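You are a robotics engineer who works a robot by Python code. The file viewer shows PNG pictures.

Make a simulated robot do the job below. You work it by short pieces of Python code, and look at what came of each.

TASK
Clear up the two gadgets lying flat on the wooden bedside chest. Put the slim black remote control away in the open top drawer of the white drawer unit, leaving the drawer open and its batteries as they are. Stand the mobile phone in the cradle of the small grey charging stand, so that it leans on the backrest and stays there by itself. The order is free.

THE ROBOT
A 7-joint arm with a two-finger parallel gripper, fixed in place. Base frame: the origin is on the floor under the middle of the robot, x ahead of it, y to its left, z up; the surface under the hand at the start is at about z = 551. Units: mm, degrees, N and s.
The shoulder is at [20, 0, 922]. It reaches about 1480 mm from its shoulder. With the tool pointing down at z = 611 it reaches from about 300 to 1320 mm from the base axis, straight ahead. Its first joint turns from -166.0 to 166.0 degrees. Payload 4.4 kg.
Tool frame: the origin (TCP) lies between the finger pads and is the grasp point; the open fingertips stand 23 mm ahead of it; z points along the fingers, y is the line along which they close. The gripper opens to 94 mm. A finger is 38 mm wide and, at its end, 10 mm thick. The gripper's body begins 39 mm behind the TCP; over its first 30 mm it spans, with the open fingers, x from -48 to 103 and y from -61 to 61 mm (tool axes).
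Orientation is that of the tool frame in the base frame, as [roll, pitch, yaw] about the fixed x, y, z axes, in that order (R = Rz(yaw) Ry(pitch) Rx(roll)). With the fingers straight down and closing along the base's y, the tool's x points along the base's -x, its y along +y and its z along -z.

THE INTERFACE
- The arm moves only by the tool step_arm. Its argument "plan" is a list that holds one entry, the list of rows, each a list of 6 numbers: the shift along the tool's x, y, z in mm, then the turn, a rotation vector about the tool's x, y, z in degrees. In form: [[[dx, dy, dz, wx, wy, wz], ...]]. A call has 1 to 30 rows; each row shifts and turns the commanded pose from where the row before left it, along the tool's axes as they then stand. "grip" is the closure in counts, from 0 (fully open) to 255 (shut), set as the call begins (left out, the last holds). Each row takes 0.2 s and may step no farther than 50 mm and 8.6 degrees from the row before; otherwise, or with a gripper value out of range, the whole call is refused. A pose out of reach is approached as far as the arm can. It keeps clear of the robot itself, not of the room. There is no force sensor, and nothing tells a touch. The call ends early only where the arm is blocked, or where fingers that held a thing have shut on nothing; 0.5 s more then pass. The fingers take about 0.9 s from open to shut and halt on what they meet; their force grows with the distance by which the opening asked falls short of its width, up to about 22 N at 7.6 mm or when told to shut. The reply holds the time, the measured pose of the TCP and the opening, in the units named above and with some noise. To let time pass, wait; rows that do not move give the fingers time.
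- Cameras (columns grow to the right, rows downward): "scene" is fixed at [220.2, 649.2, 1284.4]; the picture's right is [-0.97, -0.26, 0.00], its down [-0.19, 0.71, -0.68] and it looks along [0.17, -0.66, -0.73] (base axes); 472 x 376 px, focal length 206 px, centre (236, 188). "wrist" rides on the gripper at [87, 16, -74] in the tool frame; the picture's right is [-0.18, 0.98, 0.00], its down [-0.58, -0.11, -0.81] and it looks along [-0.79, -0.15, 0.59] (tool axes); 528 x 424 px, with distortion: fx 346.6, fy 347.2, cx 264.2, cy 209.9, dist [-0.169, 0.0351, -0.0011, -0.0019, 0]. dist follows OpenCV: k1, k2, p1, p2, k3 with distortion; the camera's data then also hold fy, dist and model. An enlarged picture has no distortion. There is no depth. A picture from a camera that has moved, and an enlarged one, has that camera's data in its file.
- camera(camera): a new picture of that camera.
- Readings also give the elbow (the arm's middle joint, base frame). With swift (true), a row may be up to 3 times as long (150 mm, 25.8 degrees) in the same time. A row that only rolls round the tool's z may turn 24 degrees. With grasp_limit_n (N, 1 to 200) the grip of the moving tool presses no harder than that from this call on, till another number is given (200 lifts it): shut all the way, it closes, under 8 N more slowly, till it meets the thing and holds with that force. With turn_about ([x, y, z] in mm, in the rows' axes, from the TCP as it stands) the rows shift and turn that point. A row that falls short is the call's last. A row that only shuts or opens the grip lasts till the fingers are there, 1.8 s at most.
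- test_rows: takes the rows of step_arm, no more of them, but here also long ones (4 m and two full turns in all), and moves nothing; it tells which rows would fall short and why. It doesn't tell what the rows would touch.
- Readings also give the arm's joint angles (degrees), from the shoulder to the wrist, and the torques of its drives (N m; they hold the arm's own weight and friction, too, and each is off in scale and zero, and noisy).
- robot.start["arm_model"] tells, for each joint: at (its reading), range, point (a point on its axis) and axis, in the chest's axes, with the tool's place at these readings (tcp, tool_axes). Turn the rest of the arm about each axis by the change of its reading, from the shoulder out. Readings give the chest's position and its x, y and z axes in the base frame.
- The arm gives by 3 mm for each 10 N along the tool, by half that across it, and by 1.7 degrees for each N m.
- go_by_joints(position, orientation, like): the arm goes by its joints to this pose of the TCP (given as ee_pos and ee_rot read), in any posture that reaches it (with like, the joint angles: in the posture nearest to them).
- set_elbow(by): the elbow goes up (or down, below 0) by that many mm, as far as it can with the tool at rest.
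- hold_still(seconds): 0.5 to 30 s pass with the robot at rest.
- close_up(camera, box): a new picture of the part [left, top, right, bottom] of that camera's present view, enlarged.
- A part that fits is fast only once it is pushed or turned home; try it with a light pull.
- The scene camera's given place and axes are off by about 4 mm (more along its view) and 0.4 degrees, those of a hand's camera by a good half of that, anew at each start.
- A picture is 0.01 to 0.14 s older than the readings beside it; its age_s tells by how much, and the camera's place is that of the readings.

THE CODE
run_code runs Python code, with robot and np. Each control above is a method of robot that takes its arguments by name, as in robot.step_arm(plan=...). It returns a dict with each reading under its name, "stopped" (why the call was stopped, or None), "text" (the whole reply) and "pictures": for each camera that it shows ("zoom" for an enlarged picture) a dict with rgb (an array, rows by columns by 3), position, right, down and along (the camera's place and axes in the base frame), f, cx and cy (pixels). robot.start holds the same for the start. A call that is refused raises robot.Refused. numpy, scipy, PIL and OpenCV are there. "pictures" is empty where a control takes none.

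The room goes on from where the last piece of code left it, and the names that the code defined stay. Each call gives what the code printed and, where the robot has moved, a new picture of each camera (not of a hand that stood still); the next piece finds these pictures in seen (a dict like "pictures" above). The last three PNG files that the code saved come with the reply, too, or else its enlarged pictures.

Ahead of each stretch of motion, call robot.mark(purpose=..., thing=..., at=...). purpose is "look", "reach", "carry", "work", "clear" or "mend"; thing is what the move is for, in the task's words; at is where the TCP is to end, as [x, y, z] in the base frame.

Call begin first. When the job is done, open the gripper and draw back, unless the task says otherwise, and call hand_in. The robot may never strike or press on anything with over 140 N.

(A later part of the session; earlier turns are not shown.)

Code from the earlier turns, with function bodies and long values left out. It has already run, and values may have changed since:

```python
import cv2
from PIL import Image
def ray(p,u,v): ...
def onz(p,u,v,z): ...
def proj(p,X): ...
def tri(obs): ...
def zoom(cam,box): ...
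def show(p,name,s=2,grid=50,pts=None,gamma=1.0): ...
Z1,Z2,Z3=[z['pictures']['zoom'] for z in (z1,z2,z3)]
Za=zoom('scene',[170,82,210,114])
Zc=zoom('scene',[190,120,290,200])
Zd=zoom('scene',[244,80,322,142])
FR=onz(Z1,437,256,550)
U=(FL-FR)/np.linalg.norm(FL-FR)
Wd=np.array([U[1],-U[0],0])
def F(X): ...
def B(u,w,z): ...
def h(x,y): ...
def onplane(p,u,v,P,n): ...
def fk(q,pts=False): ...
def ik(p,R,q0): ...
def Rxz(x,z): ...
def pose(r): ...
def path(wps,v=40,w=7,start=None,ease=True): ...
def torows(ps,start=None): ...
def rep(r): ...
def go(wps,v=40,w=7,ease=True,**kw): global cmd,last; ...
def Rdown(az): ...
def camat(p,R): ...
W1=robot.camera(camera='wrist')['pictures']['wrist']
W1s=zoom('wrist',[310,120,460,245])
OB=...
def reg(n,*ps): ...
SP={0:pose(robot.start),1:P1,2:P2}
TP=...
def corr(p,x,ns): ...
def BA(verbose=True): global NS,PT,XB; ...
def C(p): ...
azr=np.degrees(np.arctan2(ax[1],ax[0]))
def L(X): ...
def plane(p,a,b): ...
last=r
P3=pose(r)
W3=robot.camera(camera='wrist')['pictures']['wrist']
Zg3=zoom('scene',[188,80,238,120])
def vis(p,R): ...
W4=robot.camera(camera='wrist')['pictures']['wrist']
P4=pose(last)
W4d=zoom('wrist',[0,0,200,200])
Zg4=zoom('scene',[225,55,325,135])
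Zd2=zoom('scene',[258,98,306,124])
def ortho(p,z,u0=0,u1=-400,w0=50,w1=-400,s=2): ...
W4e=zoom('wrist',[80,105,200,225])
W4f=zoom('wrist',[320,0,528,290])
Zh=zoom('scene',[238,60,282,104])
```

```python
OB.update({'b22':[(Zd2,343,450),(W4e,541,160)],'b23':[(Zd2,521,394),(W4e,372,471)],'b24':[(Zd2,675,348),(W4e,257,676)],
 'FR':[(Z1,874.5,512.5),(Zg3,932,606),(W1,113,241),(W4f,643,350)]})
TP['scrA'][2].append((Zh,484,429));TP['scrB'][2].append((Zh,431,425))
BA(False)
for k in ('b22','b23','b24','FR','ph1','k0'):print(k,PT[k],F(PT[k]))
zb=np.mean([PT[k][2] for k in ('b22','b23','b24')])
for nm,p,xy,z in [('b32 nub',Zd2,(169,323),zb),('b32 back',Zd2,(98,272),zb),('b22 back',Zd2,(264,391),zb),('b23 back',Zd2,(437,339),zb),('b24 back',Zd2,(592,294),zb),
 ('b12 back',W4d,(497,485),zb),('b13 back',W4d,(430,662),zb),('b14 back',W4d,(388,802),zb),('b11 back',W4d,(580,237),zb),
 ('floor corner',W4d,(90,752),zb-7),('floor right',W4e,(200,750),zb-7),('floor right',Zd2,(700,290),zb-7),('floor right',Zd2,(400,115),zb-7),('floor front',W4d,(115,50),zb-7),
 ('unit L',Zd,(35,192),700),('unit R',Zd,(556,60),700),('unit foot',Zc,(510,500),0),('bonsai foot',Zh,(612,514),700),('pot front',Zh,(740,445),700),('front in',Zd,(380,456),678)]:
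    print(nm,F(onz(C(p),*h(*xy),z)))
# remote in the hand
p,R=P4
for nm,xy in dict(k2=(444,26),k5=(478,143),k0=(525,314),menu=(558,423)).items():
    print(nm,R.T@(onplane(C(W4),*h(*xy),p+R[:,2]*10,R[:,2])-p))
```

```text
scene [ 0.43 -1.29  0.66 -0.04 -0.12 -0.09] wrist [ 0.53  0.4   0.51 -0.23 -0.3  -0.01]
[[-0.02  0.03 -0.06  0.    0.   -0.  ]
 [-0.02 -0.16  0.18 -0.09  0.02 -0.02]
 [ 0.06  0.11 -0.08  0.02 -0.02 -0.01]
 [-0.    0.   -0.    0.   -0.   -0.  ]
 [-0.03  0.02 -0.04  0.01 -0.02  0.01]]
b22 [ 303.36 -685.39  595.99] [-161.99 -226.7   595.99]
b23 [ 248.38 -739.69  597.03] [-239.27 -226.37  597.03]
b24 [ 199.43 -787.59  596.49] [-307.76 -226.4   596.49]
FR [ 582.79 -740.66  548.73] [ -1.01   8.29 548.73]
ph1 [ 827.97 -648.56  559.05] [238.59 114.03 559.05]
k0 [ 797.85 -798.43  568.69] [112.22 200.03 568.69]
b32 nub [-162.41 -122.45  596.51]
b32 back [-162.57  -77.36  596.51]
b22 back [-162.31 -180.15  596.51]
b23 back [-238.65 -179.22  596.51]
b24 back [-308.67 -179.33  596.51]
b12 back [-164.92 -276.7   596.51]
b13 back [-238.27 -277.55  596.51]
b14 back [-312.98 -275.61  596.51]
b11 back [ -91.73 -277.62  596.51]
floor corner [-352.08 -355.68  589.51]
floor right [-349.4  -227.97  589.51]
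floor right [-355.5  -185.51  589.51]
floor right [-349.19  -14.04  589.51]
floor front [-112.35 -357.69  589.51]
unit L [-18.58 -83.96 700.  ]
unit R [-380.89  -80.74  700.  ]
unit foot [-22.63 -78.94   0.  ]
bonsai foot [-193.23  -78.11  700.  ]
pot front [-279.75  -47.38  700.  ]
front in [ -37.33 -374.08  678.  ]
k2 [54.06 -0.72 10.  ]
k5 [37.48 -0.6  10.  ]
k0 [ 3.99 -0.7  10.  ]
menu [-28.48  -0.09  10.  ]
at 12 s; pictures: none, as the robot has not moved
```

```python
bats=[(-162.5,-98),(-162,-202),(-239,-202),(-308,-202),(-165,-302),(-238,-302),(-313,-301),(-92,-302),(-92,-202),(-92,-98)]
def rrect(x0,x1,y0,y1,r,n=2.):
    P=[]
    for cx,cy,a0 in [(x1-r,y1-r,0),(x0+r,y1-r,90),(x0+r,y0+r,180),(x1-r,y0+r,270)]:
        for a in np.radians(np.linspace(a0,a0+90,7)):P.append((cx+r*np.cos(a),cy+r*np.sin(a)))
    P=np.array(P+P[:1]);s=np.r_[0,np.cumsum(np.linalg.norm(np.diff(P,axis=0),axis=1)+1e-9)];t=np.arange(0,s[-1],n)
    return np.r_[np.c_[np.interp(t,s,P[:,0]),np.interp(t,s,P[:,1])],P]
rem=rrect(-88,88,-23.7,23.7,12);fg=rrect(-19,19,-37.5,37.5,1);body=rrect(-48,32,-52,52,4)
def place(P,u,w,a): # a: angle of tool -x from +W toward -U
    a=np.radians(a);ex=np.array([np.sin(a),-np.cos(a)]);ey=np.array([np.cos(a),np.sin(a)])
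    return np.array([u,w])+P[:,:1]*ex+P[:,1:]*ey
def db(P):
    return min(np.min(np.linalg.norm(np.maximum(np.abs(P-b)-[7.3,25.3],0),axis=1)+np.minimum(np.max(np.abs(P-b)-[7.3,25.3],1),0)) for b in bats)
def inside(u,w,a):
    a=np.radians(a);ex=np.array([np.sin(a),-np.cos(a)]);ey=np.array([np.cos(a),np.sin(a)])
    return any(abs((np.array(b)-[u,w])@ex)<88 and abs((np.array(b)-[u,w])@ey)<24 for b in bats)
def clr(u,w,a):
    R_=place(rem,u,w,a);return np.array([-9 if inside(u,w,a) else db(R_),db(place(fg,u,w,a)),R_[:,0].min()+351,-82-place(body,u,w,a)[:,1].max()])
res=[]
for a in range(-30,125,5):
    best=max(((clr(u,w,a).min(),u,w) for u in range(-290,-185,3) for w in range(-165,-125,3)))
    print(a,best,clr(best[1],best[2],a))
for u,w,a in [(-201,-252,0),(-201,-150,0),(-202,-148,3),(-203,-146,3),(-204,-146,4)]:print(u,w,a,clr(u,w,a))
```

```text
-30 (np.float64(-5.819920609208385), -245, -144) [-5.82  2.69 45.87 -4.11]
-25 (np.float64(-4.977125377722916), -251, -144) [-4.98  2.65 45.32 -2.15]
-20 (np.float64(-3.2238220431053612), -254, -141) [-3.22  6.98 48.06 -2.75]
-15 (np.float64(-2.2715795953736686), -260, -141) [-2.27  8.16 48.03  0.08]
-10 (np.float64(-0.2504250472764964), -263, -138) [-0.25 13.72 51.33  0.35]
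-5 (np.float64(1.4663492064036179), -269, -138) [ 1.47 16.59 51.77  4.  ]
0 (np.float64(6.5000000000000115), -200, -150) [  6.5   7.7 127.3  20. ]
5 (np.float64(4.231774863799797), -206, -150) [  4.23   4.59 114.77  16.  ]
10 (np.float64(3.026151409969498), -209, -141) [  3.03   4.18 105.33   3.35]
15 (np.float64(1.1095380929634304), -215, -144) [ 1.11  4.87 93.03  3.08]
20 (np.float64(-0.24227093304687042), -218, -144) [-0.24  2.31 84.06  0.25]
25 (np.float64(-2.147997985533152), -224, -144) [-1.86  1.24 72.32 -2.15]
30 (np.float64(-3.1188002521101232), -227, -147) [-3.12 -1.64 63.87 -1.11]
35 (np.float64(-4.430224457961645), -230, -147) [-4.43 -2.82 55.87 -2.56]
40 (np.float64(-5.606064205700238), -236, -147) [-5.61 -1.42 45.23 -3.54]
45 (np.float64(-5.523263439753026), -239, -147) [-5.52 -1.95 37.99 -4.05]
50 (np.float64(-5.3044423981393045), -242, -147) [-5.3  -2.25 31.31 -4.04]
55 (np.float64(-5.220736048371566), -245, -147) [-5.22 -2.09 25.08 -3.54]
60 (np.float64(-3.9311445398238796), -248, -147) [-3.93 -1.87 19.33 -2.57]
65 (np.float64(-3.4936158311612537), -248, -147) [-2.63 -3.49 17.22 -1.08]
70 (np.float64(-2.1389108964200148), -254, -144) [-0.14  0.03  9.63 -2.14]
75 (np.float64(0.24752235361381736), -260, -144) [0.7  2.71 2.56 0.25]
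80 (np.float64(1.3353077286604211), -197, -144) [ 1.34  2.14 65.17  3.1 ]
85 (np.float64(2.236796260398915), -197, -147) [ 2.24  5.09 65.32  9.36]
90 (np.float64(2.9999999999999964), -194, -150) [ 3.   5.2 69.  16. ]
95 (np.float64(1.757514902294787), -260, -138) [3.21 2.25 2.32 1.76]
100 (np.float64(0.2111726931071125), -260, -141) [1.98 0.21 2.17 2.88]
105 (np.float64(-1.611372924745865), -257, -138) [-0.89  2.65  5.56 -1.61]
110 (np.float64(-3.1035638606746145), -266, -138) [-3.1   5.69 -2.37 -2.67]
115 (np.float64(-5.755574747239041), -269, -138) [-5.76  7.17 -3.78 -3.32]
120 (np.float64(-6.495282857746633), -269, -138) [-6.5   7.37 -1.67 -3.57]
-201 -252 0 [  5.    5.7 126.3 122. ]
-201 -150 0 [  7.    7.7 126.3  20. ]
-202 -148 3 [  5.05   3.82 121.35  15.55]
-203 -146 3 [  6.05   1.82 120.35  13.55]
-204 -146 4 [  5.76   1.2  118.06  12.77]
at 12 s; pictures: none, as the robot has not moved
```

```python
robot.mark(purpose='carry',thing='black remote control',at=B(-201,-251.5,618).tolist())
Rd=Rdown(-45.0)
r=go([(B(-130,-245,745),Rdown(-55)),(B(-197,-251.5,690),Rd),(B(-201,-251.5,644),Rd)],v=32,w=7)
W5=robot.camera(camera='wrist')['pictures']['wrist'];P5=pose(last)
W5a=zoom('wrist',[40,0,200,130]);W5b=zoom('wrist',[290,0,450,130])
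Zg5=zoom('scene',[258,90,312,133]);show(Zg5,'b.png',grid=0)
reg(5,W5,W5a,W5b,Zg5)
bp=np.array([B(u,w+d,596.5) for u,w in bats for d in (-25,25)])
show(C(W5),'a.png',grid=0,pts=bp)
Image.fromarray(ortho(C(W5),596.5,-50,-350,-50,-350,3)).save('c.png')
```

```text
t 14.5 pos [ 258.1 -694.3  646.4] F [-200.57 -252.    646.4 ] err [-0.04  0.66  2.4 ] [ 0.14 -0.   -0.  ] grip 45.5 stopped None
  q [71.1, 24.1, 32.1, 100.9, 0.4, 22.9, -26.3] tau [2.14, -50.77, -38.21, -12.0, -0.75, -0.59, 0.52]
at 15 s; pictures: scene, wrist, b.png, a.png, c.png
```

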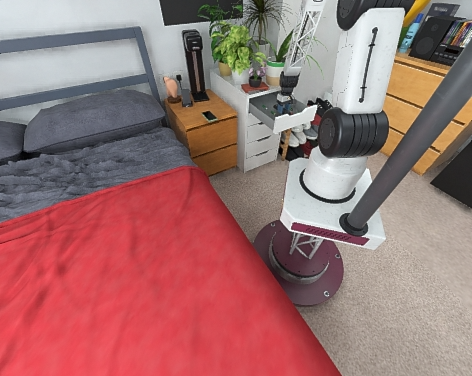

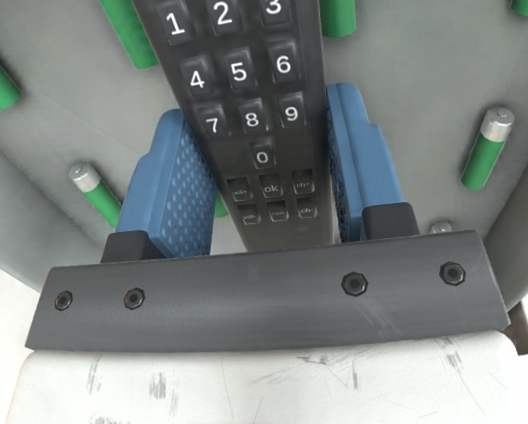

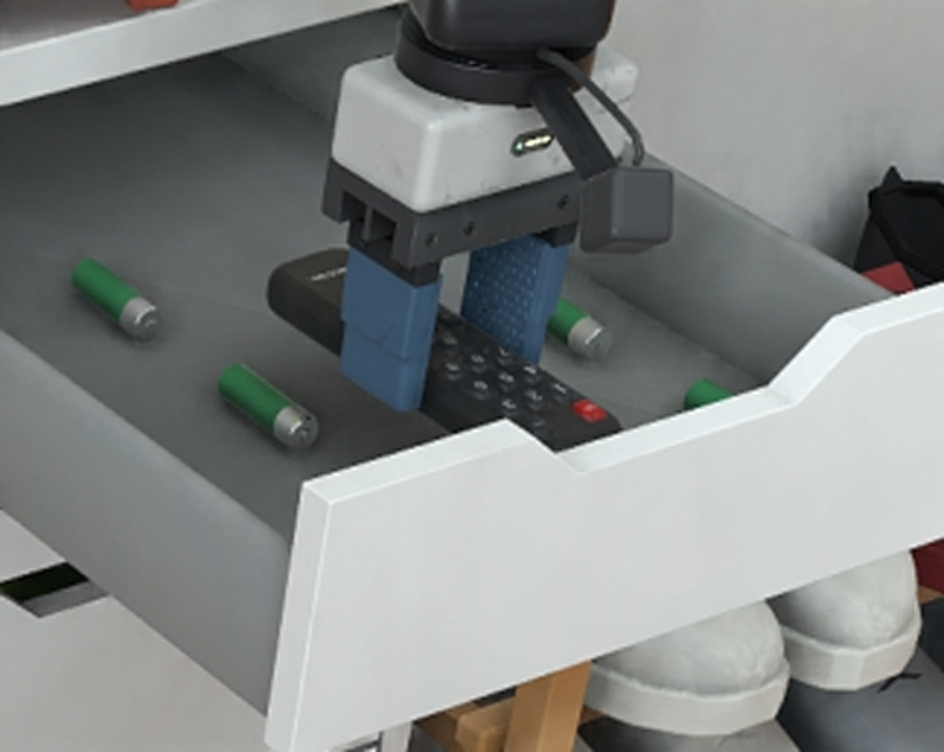

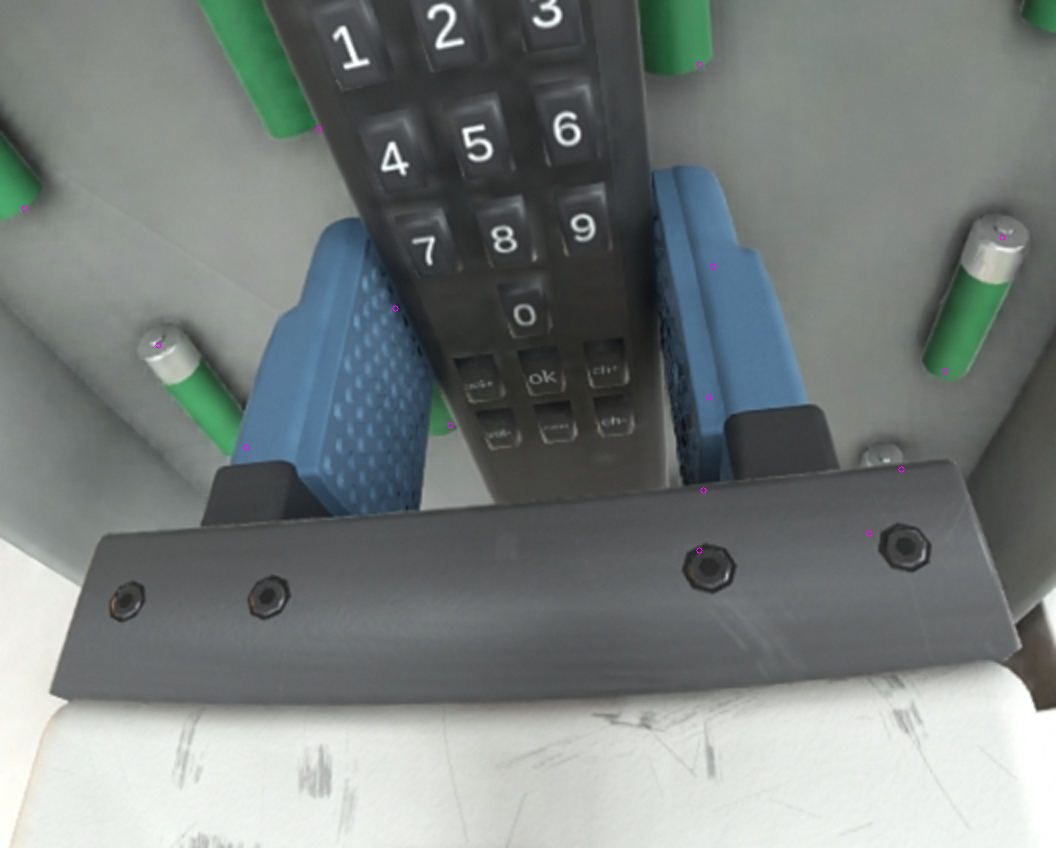

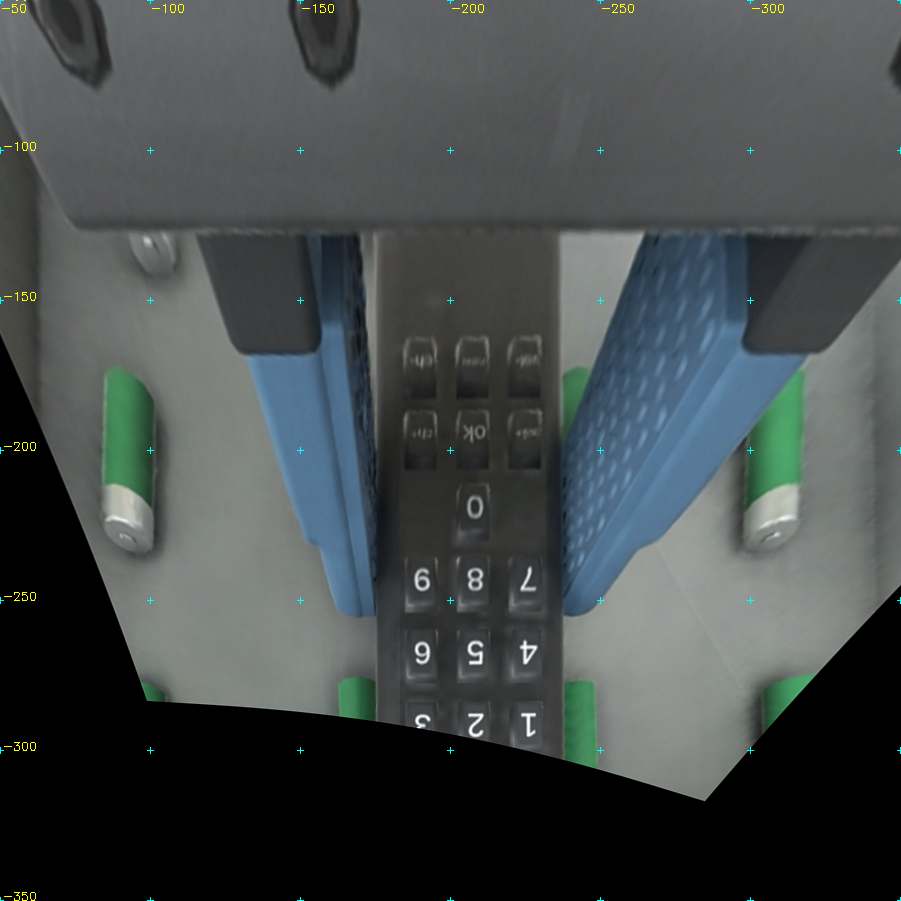

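```python
SP[5]=P5
OB['b24'].append((W5,158,341))
TP['scrA'][2].append((Zg5,564,202));TP['scrC'][2].append((Zg5,469,229));TP['scrD'][2].append((Zg5,431,240))
BA(False)
for k in ('b22','b23','b24','FR','ph1','k0'):print(k,PT[k],F(PT[k]))
def cyl(p,xy,side,z,r=7):
    o,d=ray(C(p),*h(*xy));X=F(o+d*(z-o[2])/d[2]);o=F(o)
    return np.array([X[0]+side*r*np.hypot(1,(X[0]-o[0])/(X[2]-o[2])),X[1]])
for z in (594,595,596):
    print(z,'b12',cyl(W5,(711,30),-1,z),cyl(W4d,(480,447),-1,z),cyl(W4d,(470,504),1,z),'front',cyl(W4d,(326,381),-1,z),cyl(W4d,(307,435),1,z))
    print(z,'b13',cyl(W5,(255,107),1,z),cyl(W5,(201,2),1,z),cyl(W4d,(420,634),-1,z),cyl(W4d,(410,678),1,z),'front',cyl(W4d,(283,579),-1,z),cyl(W4d,(262,625),1,z))
    print(z,'b22',cyl(W4e,(648,158),-1,z),cyl(W4e,(610,240),1,z),'b23',cyl(W4e,(468,458),-1,z),cyl(W4e,(436,532),1,z))
p,R=P5
for xy in [(264,2),(350,195),(490,495),(637,2),(651,160)]: X=onplane(C(W5),*h(*xy),p+R[:,2]*18,R[:,2]);print(R.T@(X-p),F(X))
```

```text
scene [-0.64 -2.18 -0.06 -0.07 -0.03 -0.16] wrist [ 0.78  0.51  0.81 -0.24 -0.42 -0.09]
[[-0.02  0.04 -0.08  0.    0.    0.  ]
 [-0.02 -0.14  0.15 -0.05  0.01 -0.  ]
 [ 0.04  0.11 -0.07  0.02 -0.01 -0.01]
 [ 0.   -0.   -0.   -0.   -0.   -0.  ]
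 [-0.08  0.01  0.1   0.03 -0.02 -0.01]
 [ 0.06 -0.01 -0.1  -0.04 -0.    0.  ]]
b22 [ 303.03 -685.07  596.79] [-162.01 -227.16  596.79]
b23 [ 248.05 -739.28  597.88] [-239.22 -226.9   597.88]
b24 [ 198.82 -787.26  596.94] [-307.96 -227.06  596.94]
FR [ 582.16 -740.86  548.74] [ -1.61   7.99 548.74]
ph1 [ 827.57 -648.77  558.75] [238.17 113.89 558.75]
k0 [ 797.4  -798.62  568.44] [111.77 199.85 568.44]
594 b12 [-169.52 -281.66] [-168.73 -283.15] [-168.09 -281.37] front [-171.18 -315.25] [-169.99 -316.75]
594 b13 [-241.72 -282.86] [-242.05 -304.6 ] [-243.53 -282.68] [-241.22 -281.6 ] front [-243.88 -315.71] [-243.21 -318.27]
594 b22 [-164.88 -214.8 ] [-163.38 -213.48] b23 [-242.84 -214.8 ] [-241.73 -213.11]
595 b12 [-169.7  -282.12] [-167.8  -283.05] [-167.09 -281.27] front [-170.24 -315.03] [-168.97 -316.52]
595 b13 [-241.2  -283.32] [-241.52 -304.88] [-242.31 -282.58] [-239.93 -281.5 ] front [-242.66 -315.49] [-241.9  -318.04]
595 b22 [-163.96 -214.97] [-162.39 -213.66] b23 [-241.63 -214.96] [-240.43 -213.29]
596 b12 [-169.88 -282.59] [-166.87 -282.95] [-166.08 -281.18] front [-169.3 -314.8] [-167.96 -316.28]
596 b13 [-240.67 -283.77] [-240.99 -305.15] [-241.1  -282.49] [-238.63 -281.41] front [-241.44 -315.26] [-240.6 -317.8]
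596 b22 [-163.05 -215.13] [-161.41 -213.83] b23 [-240.41 -215.13] [-239.13 -213.46]
[ 60.19 -22.57  18.  ] [-223.74 -311.99  628.47]
[ 29.3  -22.86  18.  ] [-223.7  -281.09  628.41]
[-64.74 -23.3   18.  ] [-223.15 -187.05  628.25]
[50.32 23.31 18.  ] [-177.75 -302.6   628.53]
[26.65 23.29 18.  ] [-177.53 -278.93  628.49]
at 15 s; pictures: none, as the robot has not moved
```

```python
Rd=Rdown(-44.2)
robot.mark(purpose='carry',thing='black remote control',at=B(-205,-252,617).tolist())
r=go([(B(-205.2,-251.5,632),Rd),(B(-205.2,-251.5,614.5),Rd)],v=10,w=3)
W6=robot.camera(camera='wrist')['pictures']['wrist'];P6=pose(last)
Zg6=zoom('scene',[258,90,312,133]);show(Zg6,'b.png',grid=0)
show(W6,'a.png',grid=0)
Image.fromarray(ortho(C(W6),595.5,-50,-350,-50,-350,3)).save('c.png')
```

```text
t 16.2 pos [ 254.5 -698.2  615.2] F [-205.87 -251.74  615.2 ] err [-0.64 -0.3   0.7 ] [-0.07 -0.21  0.1 ] grip 45.5 stopped None
  q [71.5, 27.3, 31.3, 100.5, 0.6, 21.0, -28.0] tau [2.38, -52.17, -35.99, -10.83, -0.57, -0.46, 0.34]
at 16 s; pictures: scene, wrist, b.png, a.png, c.png
```

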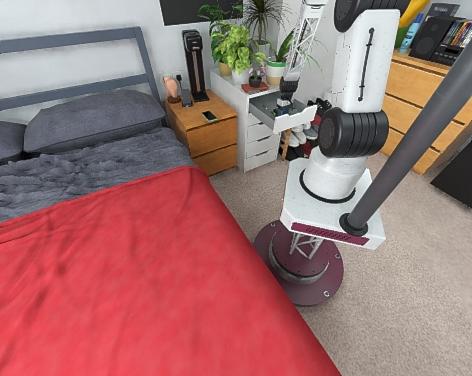

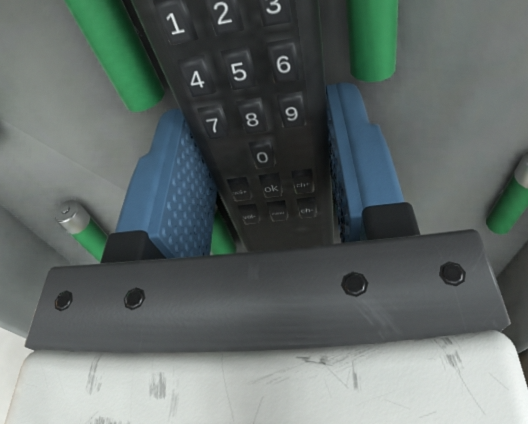

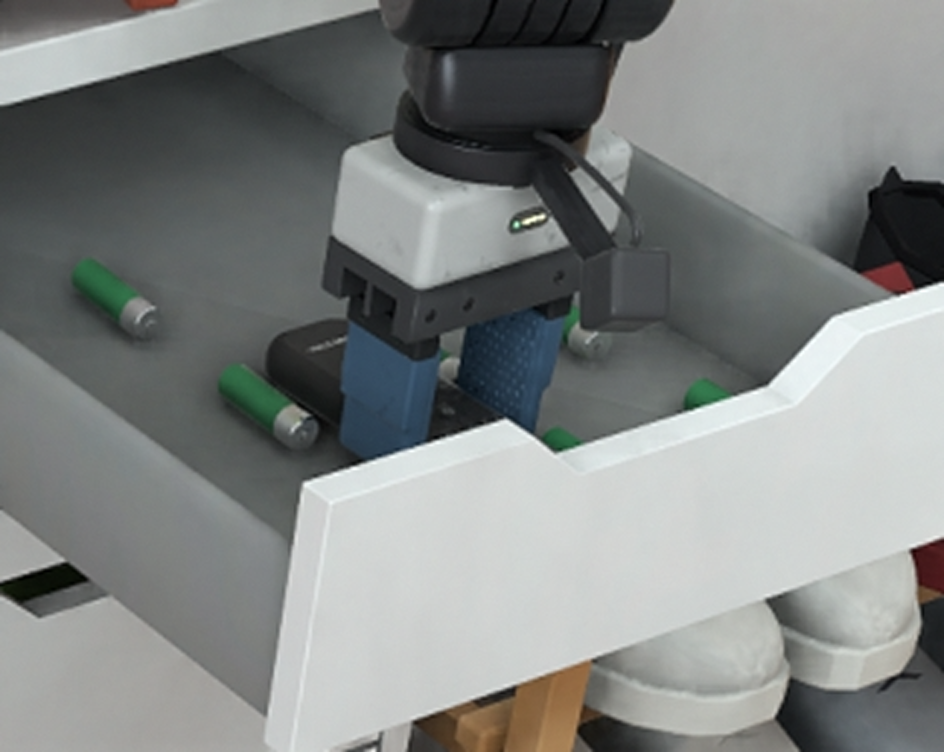

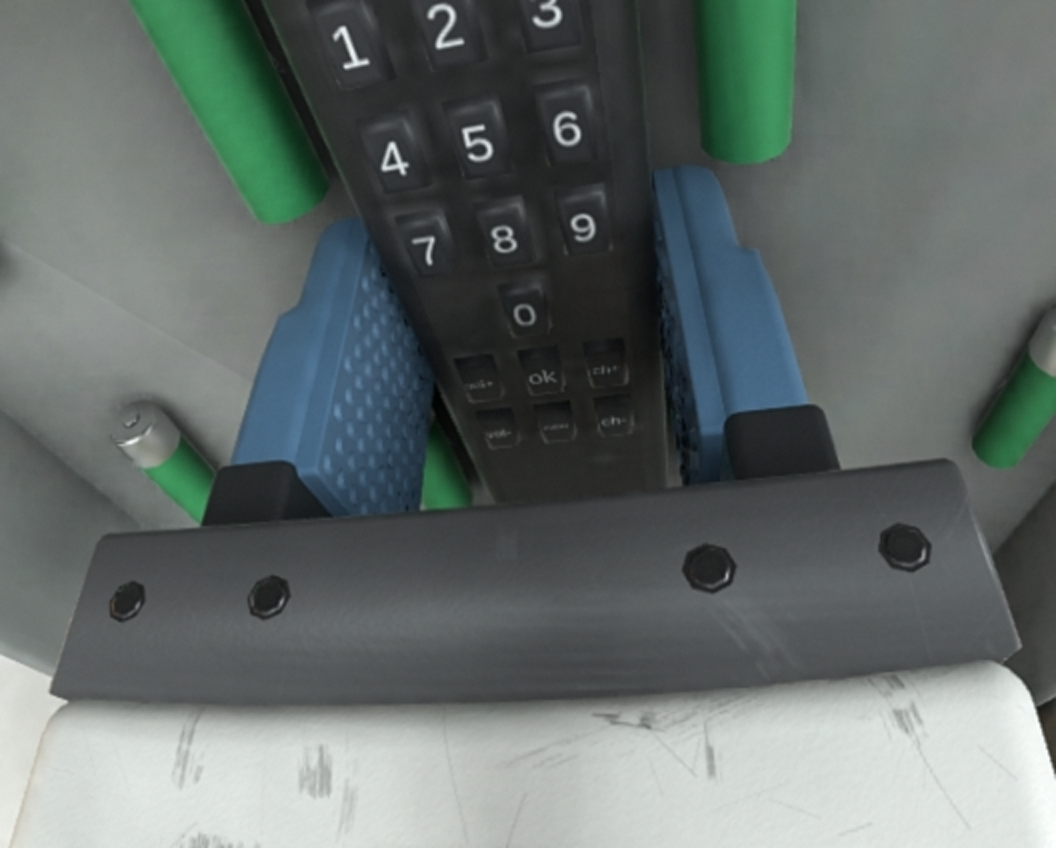

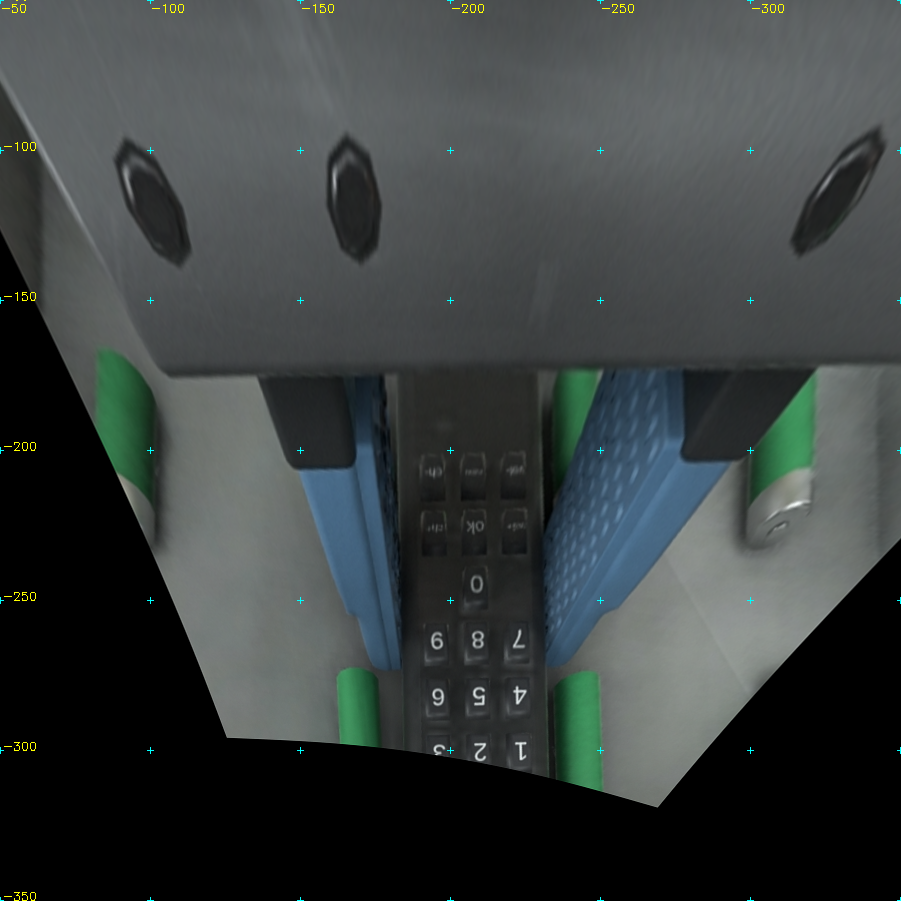

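```python
robot.mark(purpose='clear',thing='black remote control',at=B(-205,-252,700).tolist())
r=robot.step_arm(plan=[[[0]*6]],grip=0);last=r;rep(r)
W7=robot.camera(camera='wrist')['pictures']['wrist'];show(W7,'a.png',grid=0)
pax=PT['ph2']-PT['ph3'];pax[2]=0;pax/=np.linalg.norm(pax);azp=np.degrees(np.arctan2(pax[1],pax[0]));PC=(PT['ph1']+PT['ph3'])/2;print(azp,PC,F(PC))
G=PC+30*pax;G[2]=575
robot.mark(purpose='reach',thing='mobile phone',at=G.tolist())
r=go([(B(-205.2,-251.5,655),Rd),(B(-190,-250,705),Rd),(B(-60,-225,745),Rd),(B(110,-110,752),Rdown(azp)),(B(200,55,715),Rdown(azp))],v=42,w=7)
W8=robot.camera(camera='wrist')['pictures']['wrist'];P8=pose(last)
Zd8=zoom('scene',[258,90,312,133]);show(Zd8,'b.png',grid=0)
show(W8,'c.png',grid=0)
```

```text
t 17.4 pos [ 254.7 -698.2  615.2] F [-205.72 -251.6   615.2 ] err [-0.44 -0.3   0.7 ] [-0.07  0.07  0.  ] grip 93.7 stopped None
  q [71.4, 27.2, 31.3, 100.5, -0.6, 20.9, -26.7] tau [1.12, -49.47, -35.33, -11.83, -0.97, -0.62, 0.49]
-45.007085190835596 [ 758.37 -624.43  559.25] [205.75  48.09 559.25]
t 21.5 pos [ 760.7 -633.7  715.7] F [200.93  56.34 715.7 ] err [ 1.61 -0.31  0.7 ] [-0.    0.    0.41] grip 93.7 stopped None
  q [40.5, 37.3, 21.7, 78.9, 0.1, 42.1, 4.2] tau [1.64, -63.97, -43.38, -21.7, -0.63, -0.57, 0.69]
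at 22 s; pictures: scene, wrist, a.png, b.png, c.png
```

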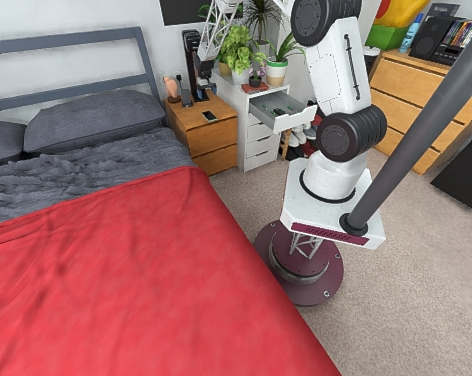

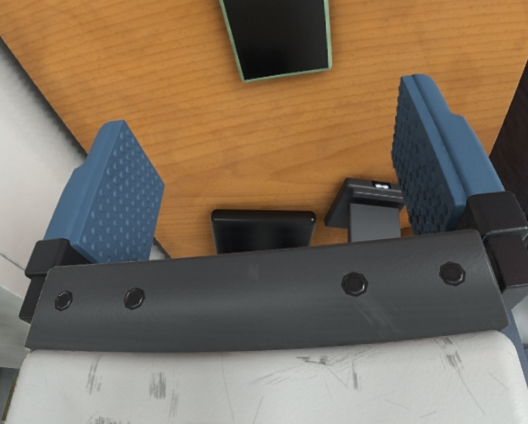

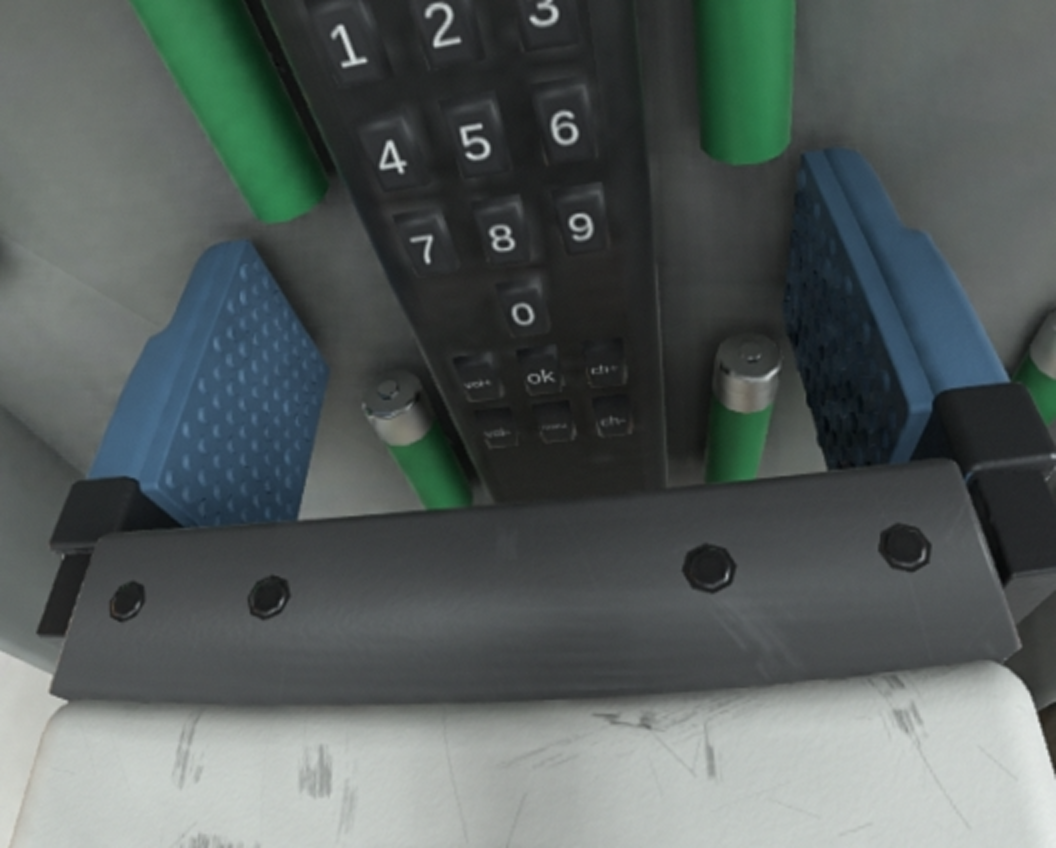

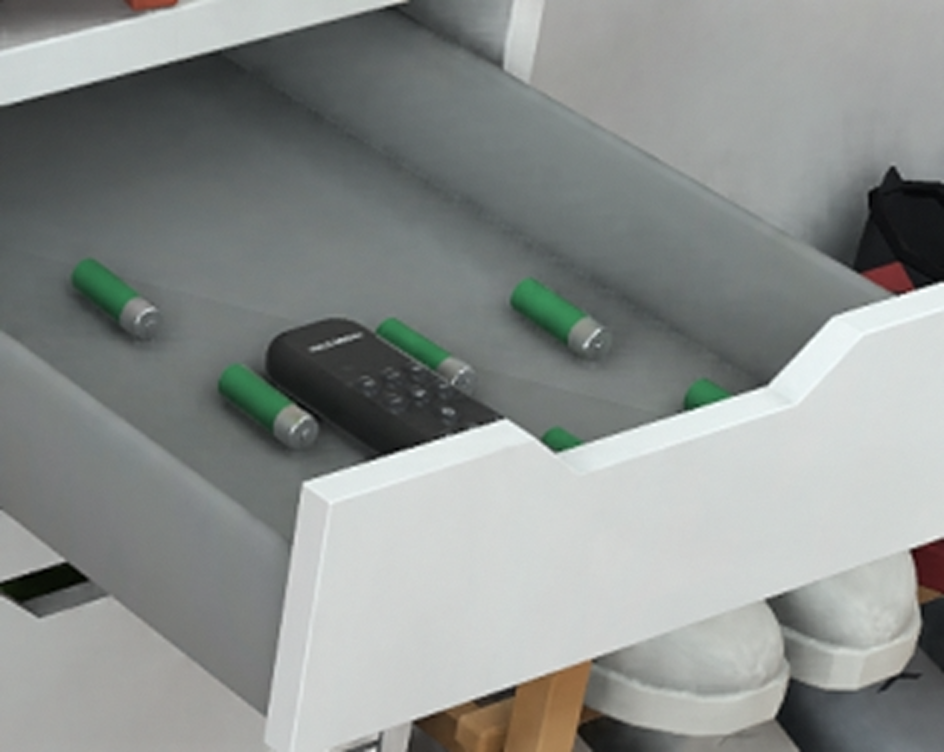

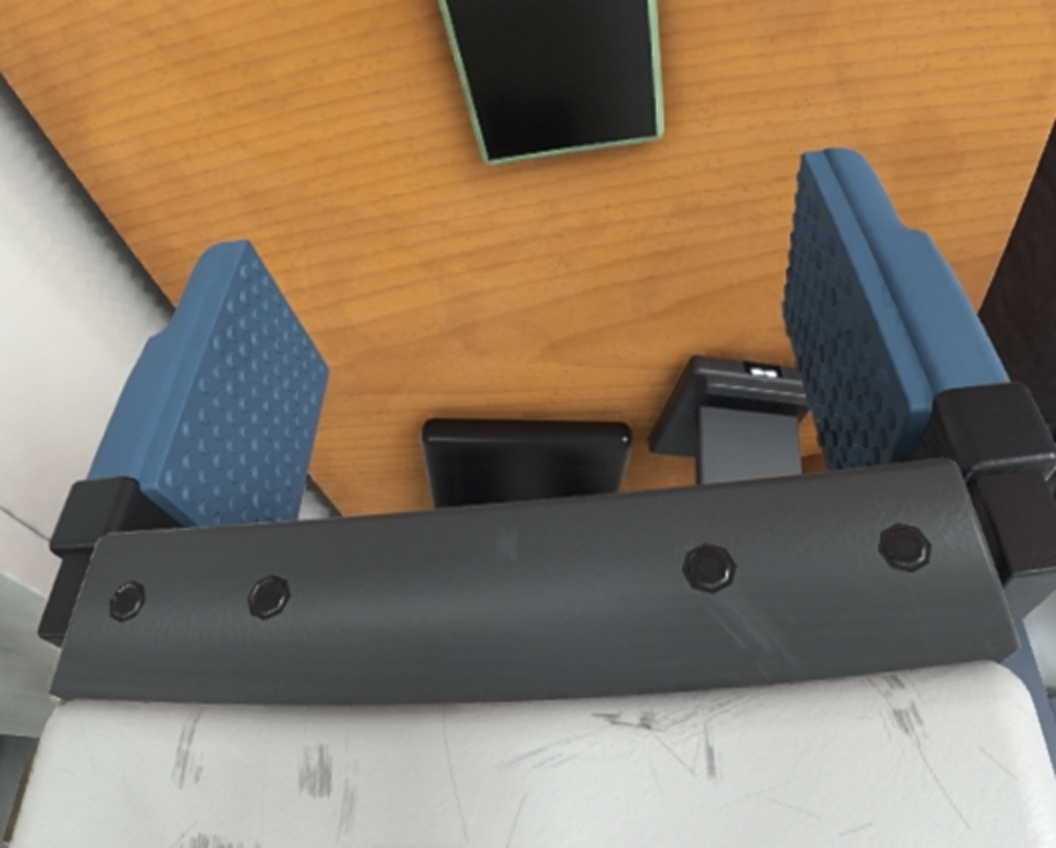

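```python
W8s=zoom('wrist',[320,170,412,244]);show(W8s,'a.png',gamma=0.55,grid=0)
W8p=zoom('wrist',[210,0,345,108]);show(W8p,'b.png',gamma=0.6,grid=0)
Z8=zoom('scene',[165,70,235,126]);show(Z8,'c.png',s=3,gamma=0.7,grid=0)
reg(6,W6,W7,Zg6);SP[6]=P6;reg(7,W8,W8s,W8p,Z8);SP[7]=P8
```

```text
at 22 s; pictures: a.png, b.png, c.png
```

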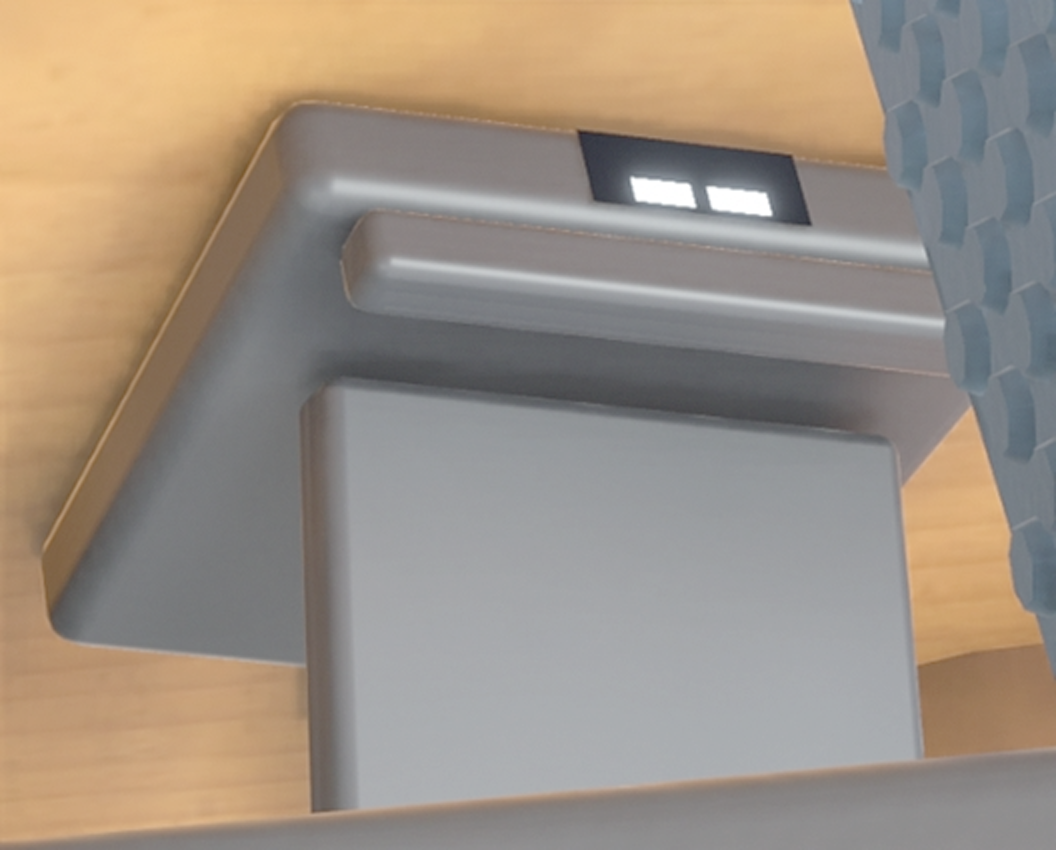

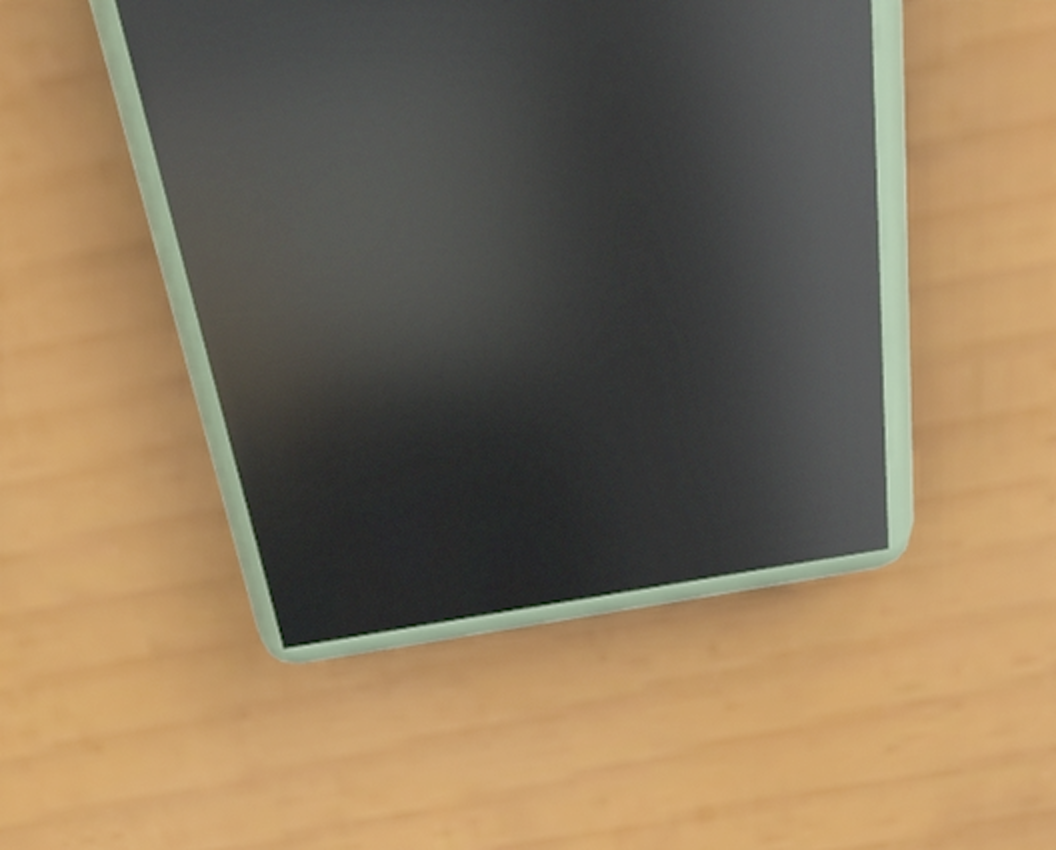

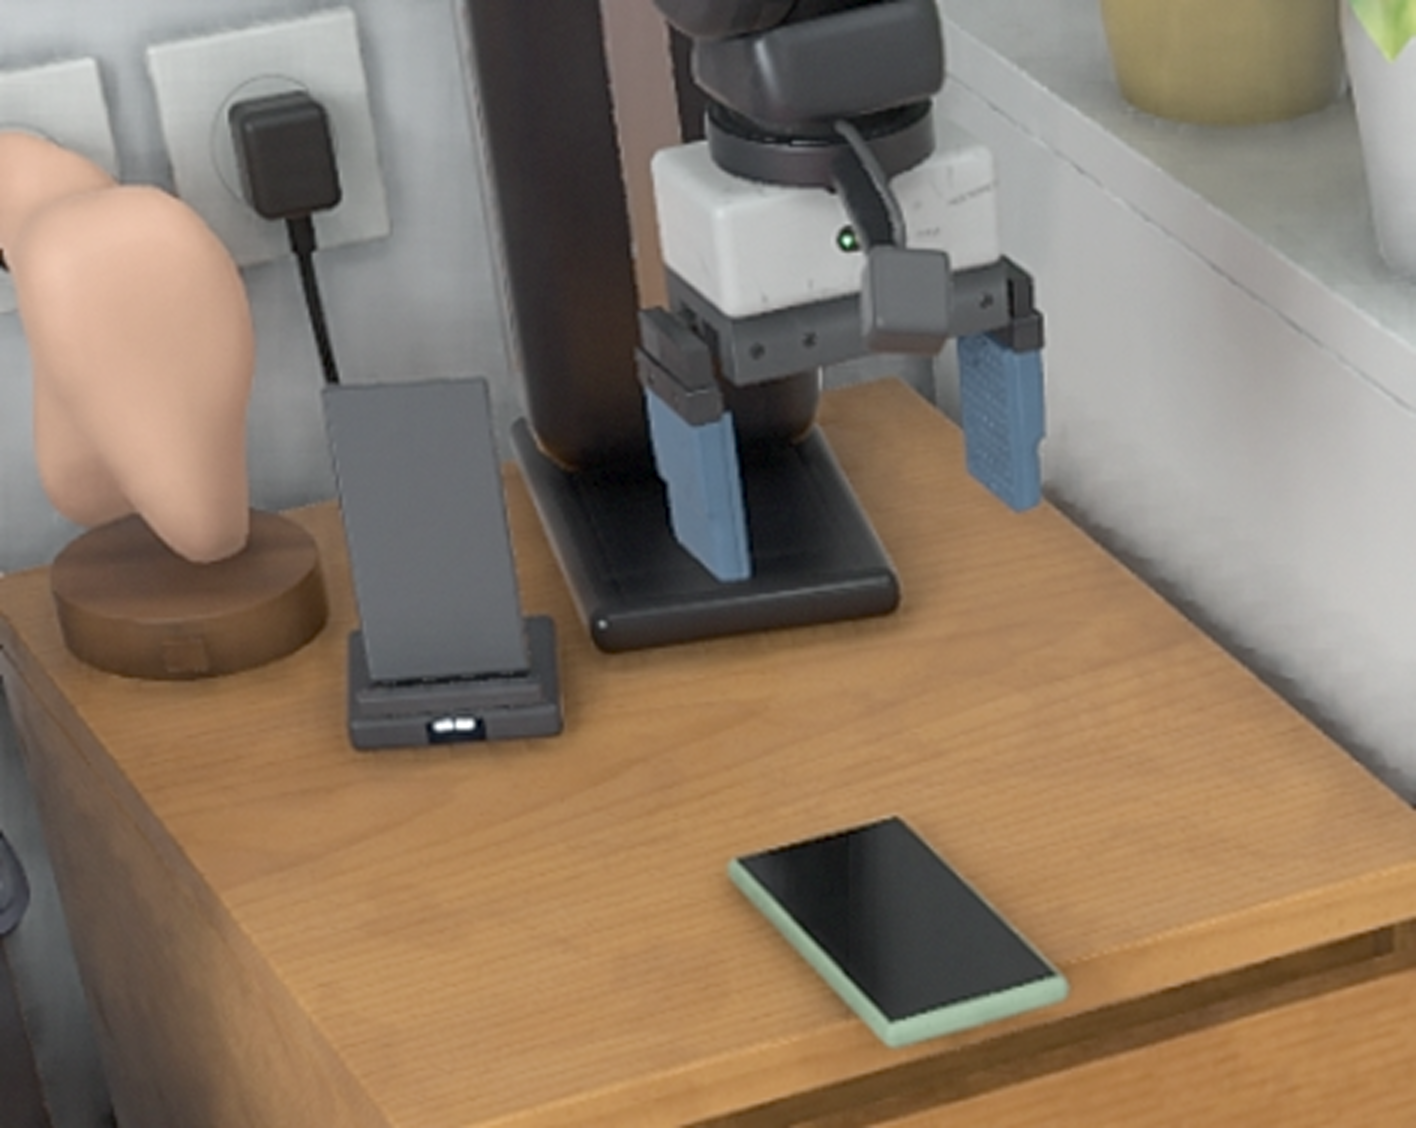

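```python
t3=lambda x,y:((x+.5)*2/3-.5,(y+.5)*2/3-.5)
OB['ph1'].append((W8p,888,548));OB['ph2'].append((W8p,283,648))
OB['led'].append((W8s,701,197))
OB.update({'d1':[(W1s,337,137),(W8s,578,130),(Za,381,588)],'d2':[(W1s,457,111),(W8s,792,155),(Za,448,582)],'d3':[(W1s,465,140),(W8s,812,226)],'d4':[(W1s,344,168),(W8s,594,200)]})
OB.pop('bbR');OB.pop('btR')
OB['b22'].append((W7,752,353));OB['b23'].append((W7,386,388));OB['b24'].append((W6,130,419))
TP['scrA'][2].append((Z8,*t3(987,301)));TP['scrC'][2].append((Z8,*t3(809,340)));TP['scrD'][2].append((Z8,*t3(757,351)))
BA()
```

```text
scene [-0.16 -1.26 -0.76 -0.05 -0.07 -0.1 ] wrist [ 0.75  0.63  0.63 -0.16 -0.39 -0.21]
[[ 0.02  0.04 -0.02  0.    0.   -0.  ]
 [ 0.01 -0.08  0.25 -0.05  0.   -0.01]
 [ 0.07  0.12 -0.08  0.02 -0.02 -0.01]
 [ 0.   -0.    0.    0.   -0.    0.  ]
 [-0.06 -0.06  0.01  0.01 -0.05 -0.  ]
 [-0.03  0.03 -0.18 -0.04  0.   -0.  ]
 [ 0.11  0.01  0.13 -0.02 -0.01  0.02]
 [-0.13 -0.05 -0.1   0.    0.06 -0.01]]
ph1 [ 827.35 -647.48  559.96] [0.79 0.31 0.32]
ph2 [ 782.23 -692.9   559.77] [0.25 0.21 0.19]
ph3 [ 688.92 -599.84  560.04] [0.11 0.06]
on [ 826.15 -737.1   568.73] [0.58 0.25]
logo [ 757.38 -854.48  566.64] [0.52 0.52 0.34]
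led [ 966.31 -715.45  560.42] [0.49 0.16 0.23]
FR [ 582.05 -740.22  548.95] [1.78 1.17 0.27 0.5 ]
k4 [ 807.01 -764.75  568.22] [0.18 0.14]
k5 [ 816.67 -771.82  567.69] [0.02 0.02]
k6 [ 826.51 -778.66  567.96] [0.09 0.06]
k7 [ 797.39 -777.82  568.42] [0.36 0.31]
k8 [ 806.9  -785.34  567.73] [0.13 0.11]
k9 [ 816.83 -792.3   568.  ] [0.12 0.09]
k0 [ 797.45 -798.46  568.2 ] [0.3  0.27]
ok [ 787.71 -812.37  568.08] [0.22 0.21]
ch- [ 787.67 -833.13  567.73] [0.34 0.34]
vol- [ 768.23 -818.83  567.7 ] [0.26 0.28]
b22 [ 302.52 -685.96  595.76] [0.39 0.5  0.58]
b23 [ 246.94 -740.93  596.13] [1.24 0.35 0.93]
b24 [ 198.43 -788.21  596.08] [1.16 0.56 1.63 0.34]
d1 [ 957.94 -721.2   552.11] [ 2.63  0.31 32.64]
d2 [ 974.3  -709.94  555.35] [ 2.49  0.59 32.49]
d3 [ 975.57 -710.62  562.84] [0.68 0.33]
d4 [ 956.15 -720.04  562.54] [0.23 0.12]
scrA [ 25.94 -39.67 -48.31] [ 0.41  0.43  0.23  0.76 15.37  0.4 ]
scrB [ 25.93 -21.96 -48.38] [0.32 0.37 0.61 0.71]
scrC [ 26.48  21.67 -48.37] [0.13 0.63 1.22 0.11]
scrD [ 26.75  39.27 -48.57] [0.11 1.22 1.29 0.22]
f1 [ 18.72 -48.05  22.43] [0.48 0.82 0.28]
f2 [-18.49 -48.06  22.47] [0.8  0.89]
f3 [18.54 48.   22.72] [0.22 0.55]
f4 [-18.5   47.69  22.54] [0.16]
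at 22 s; pictures: none, as the robot has not moved
```

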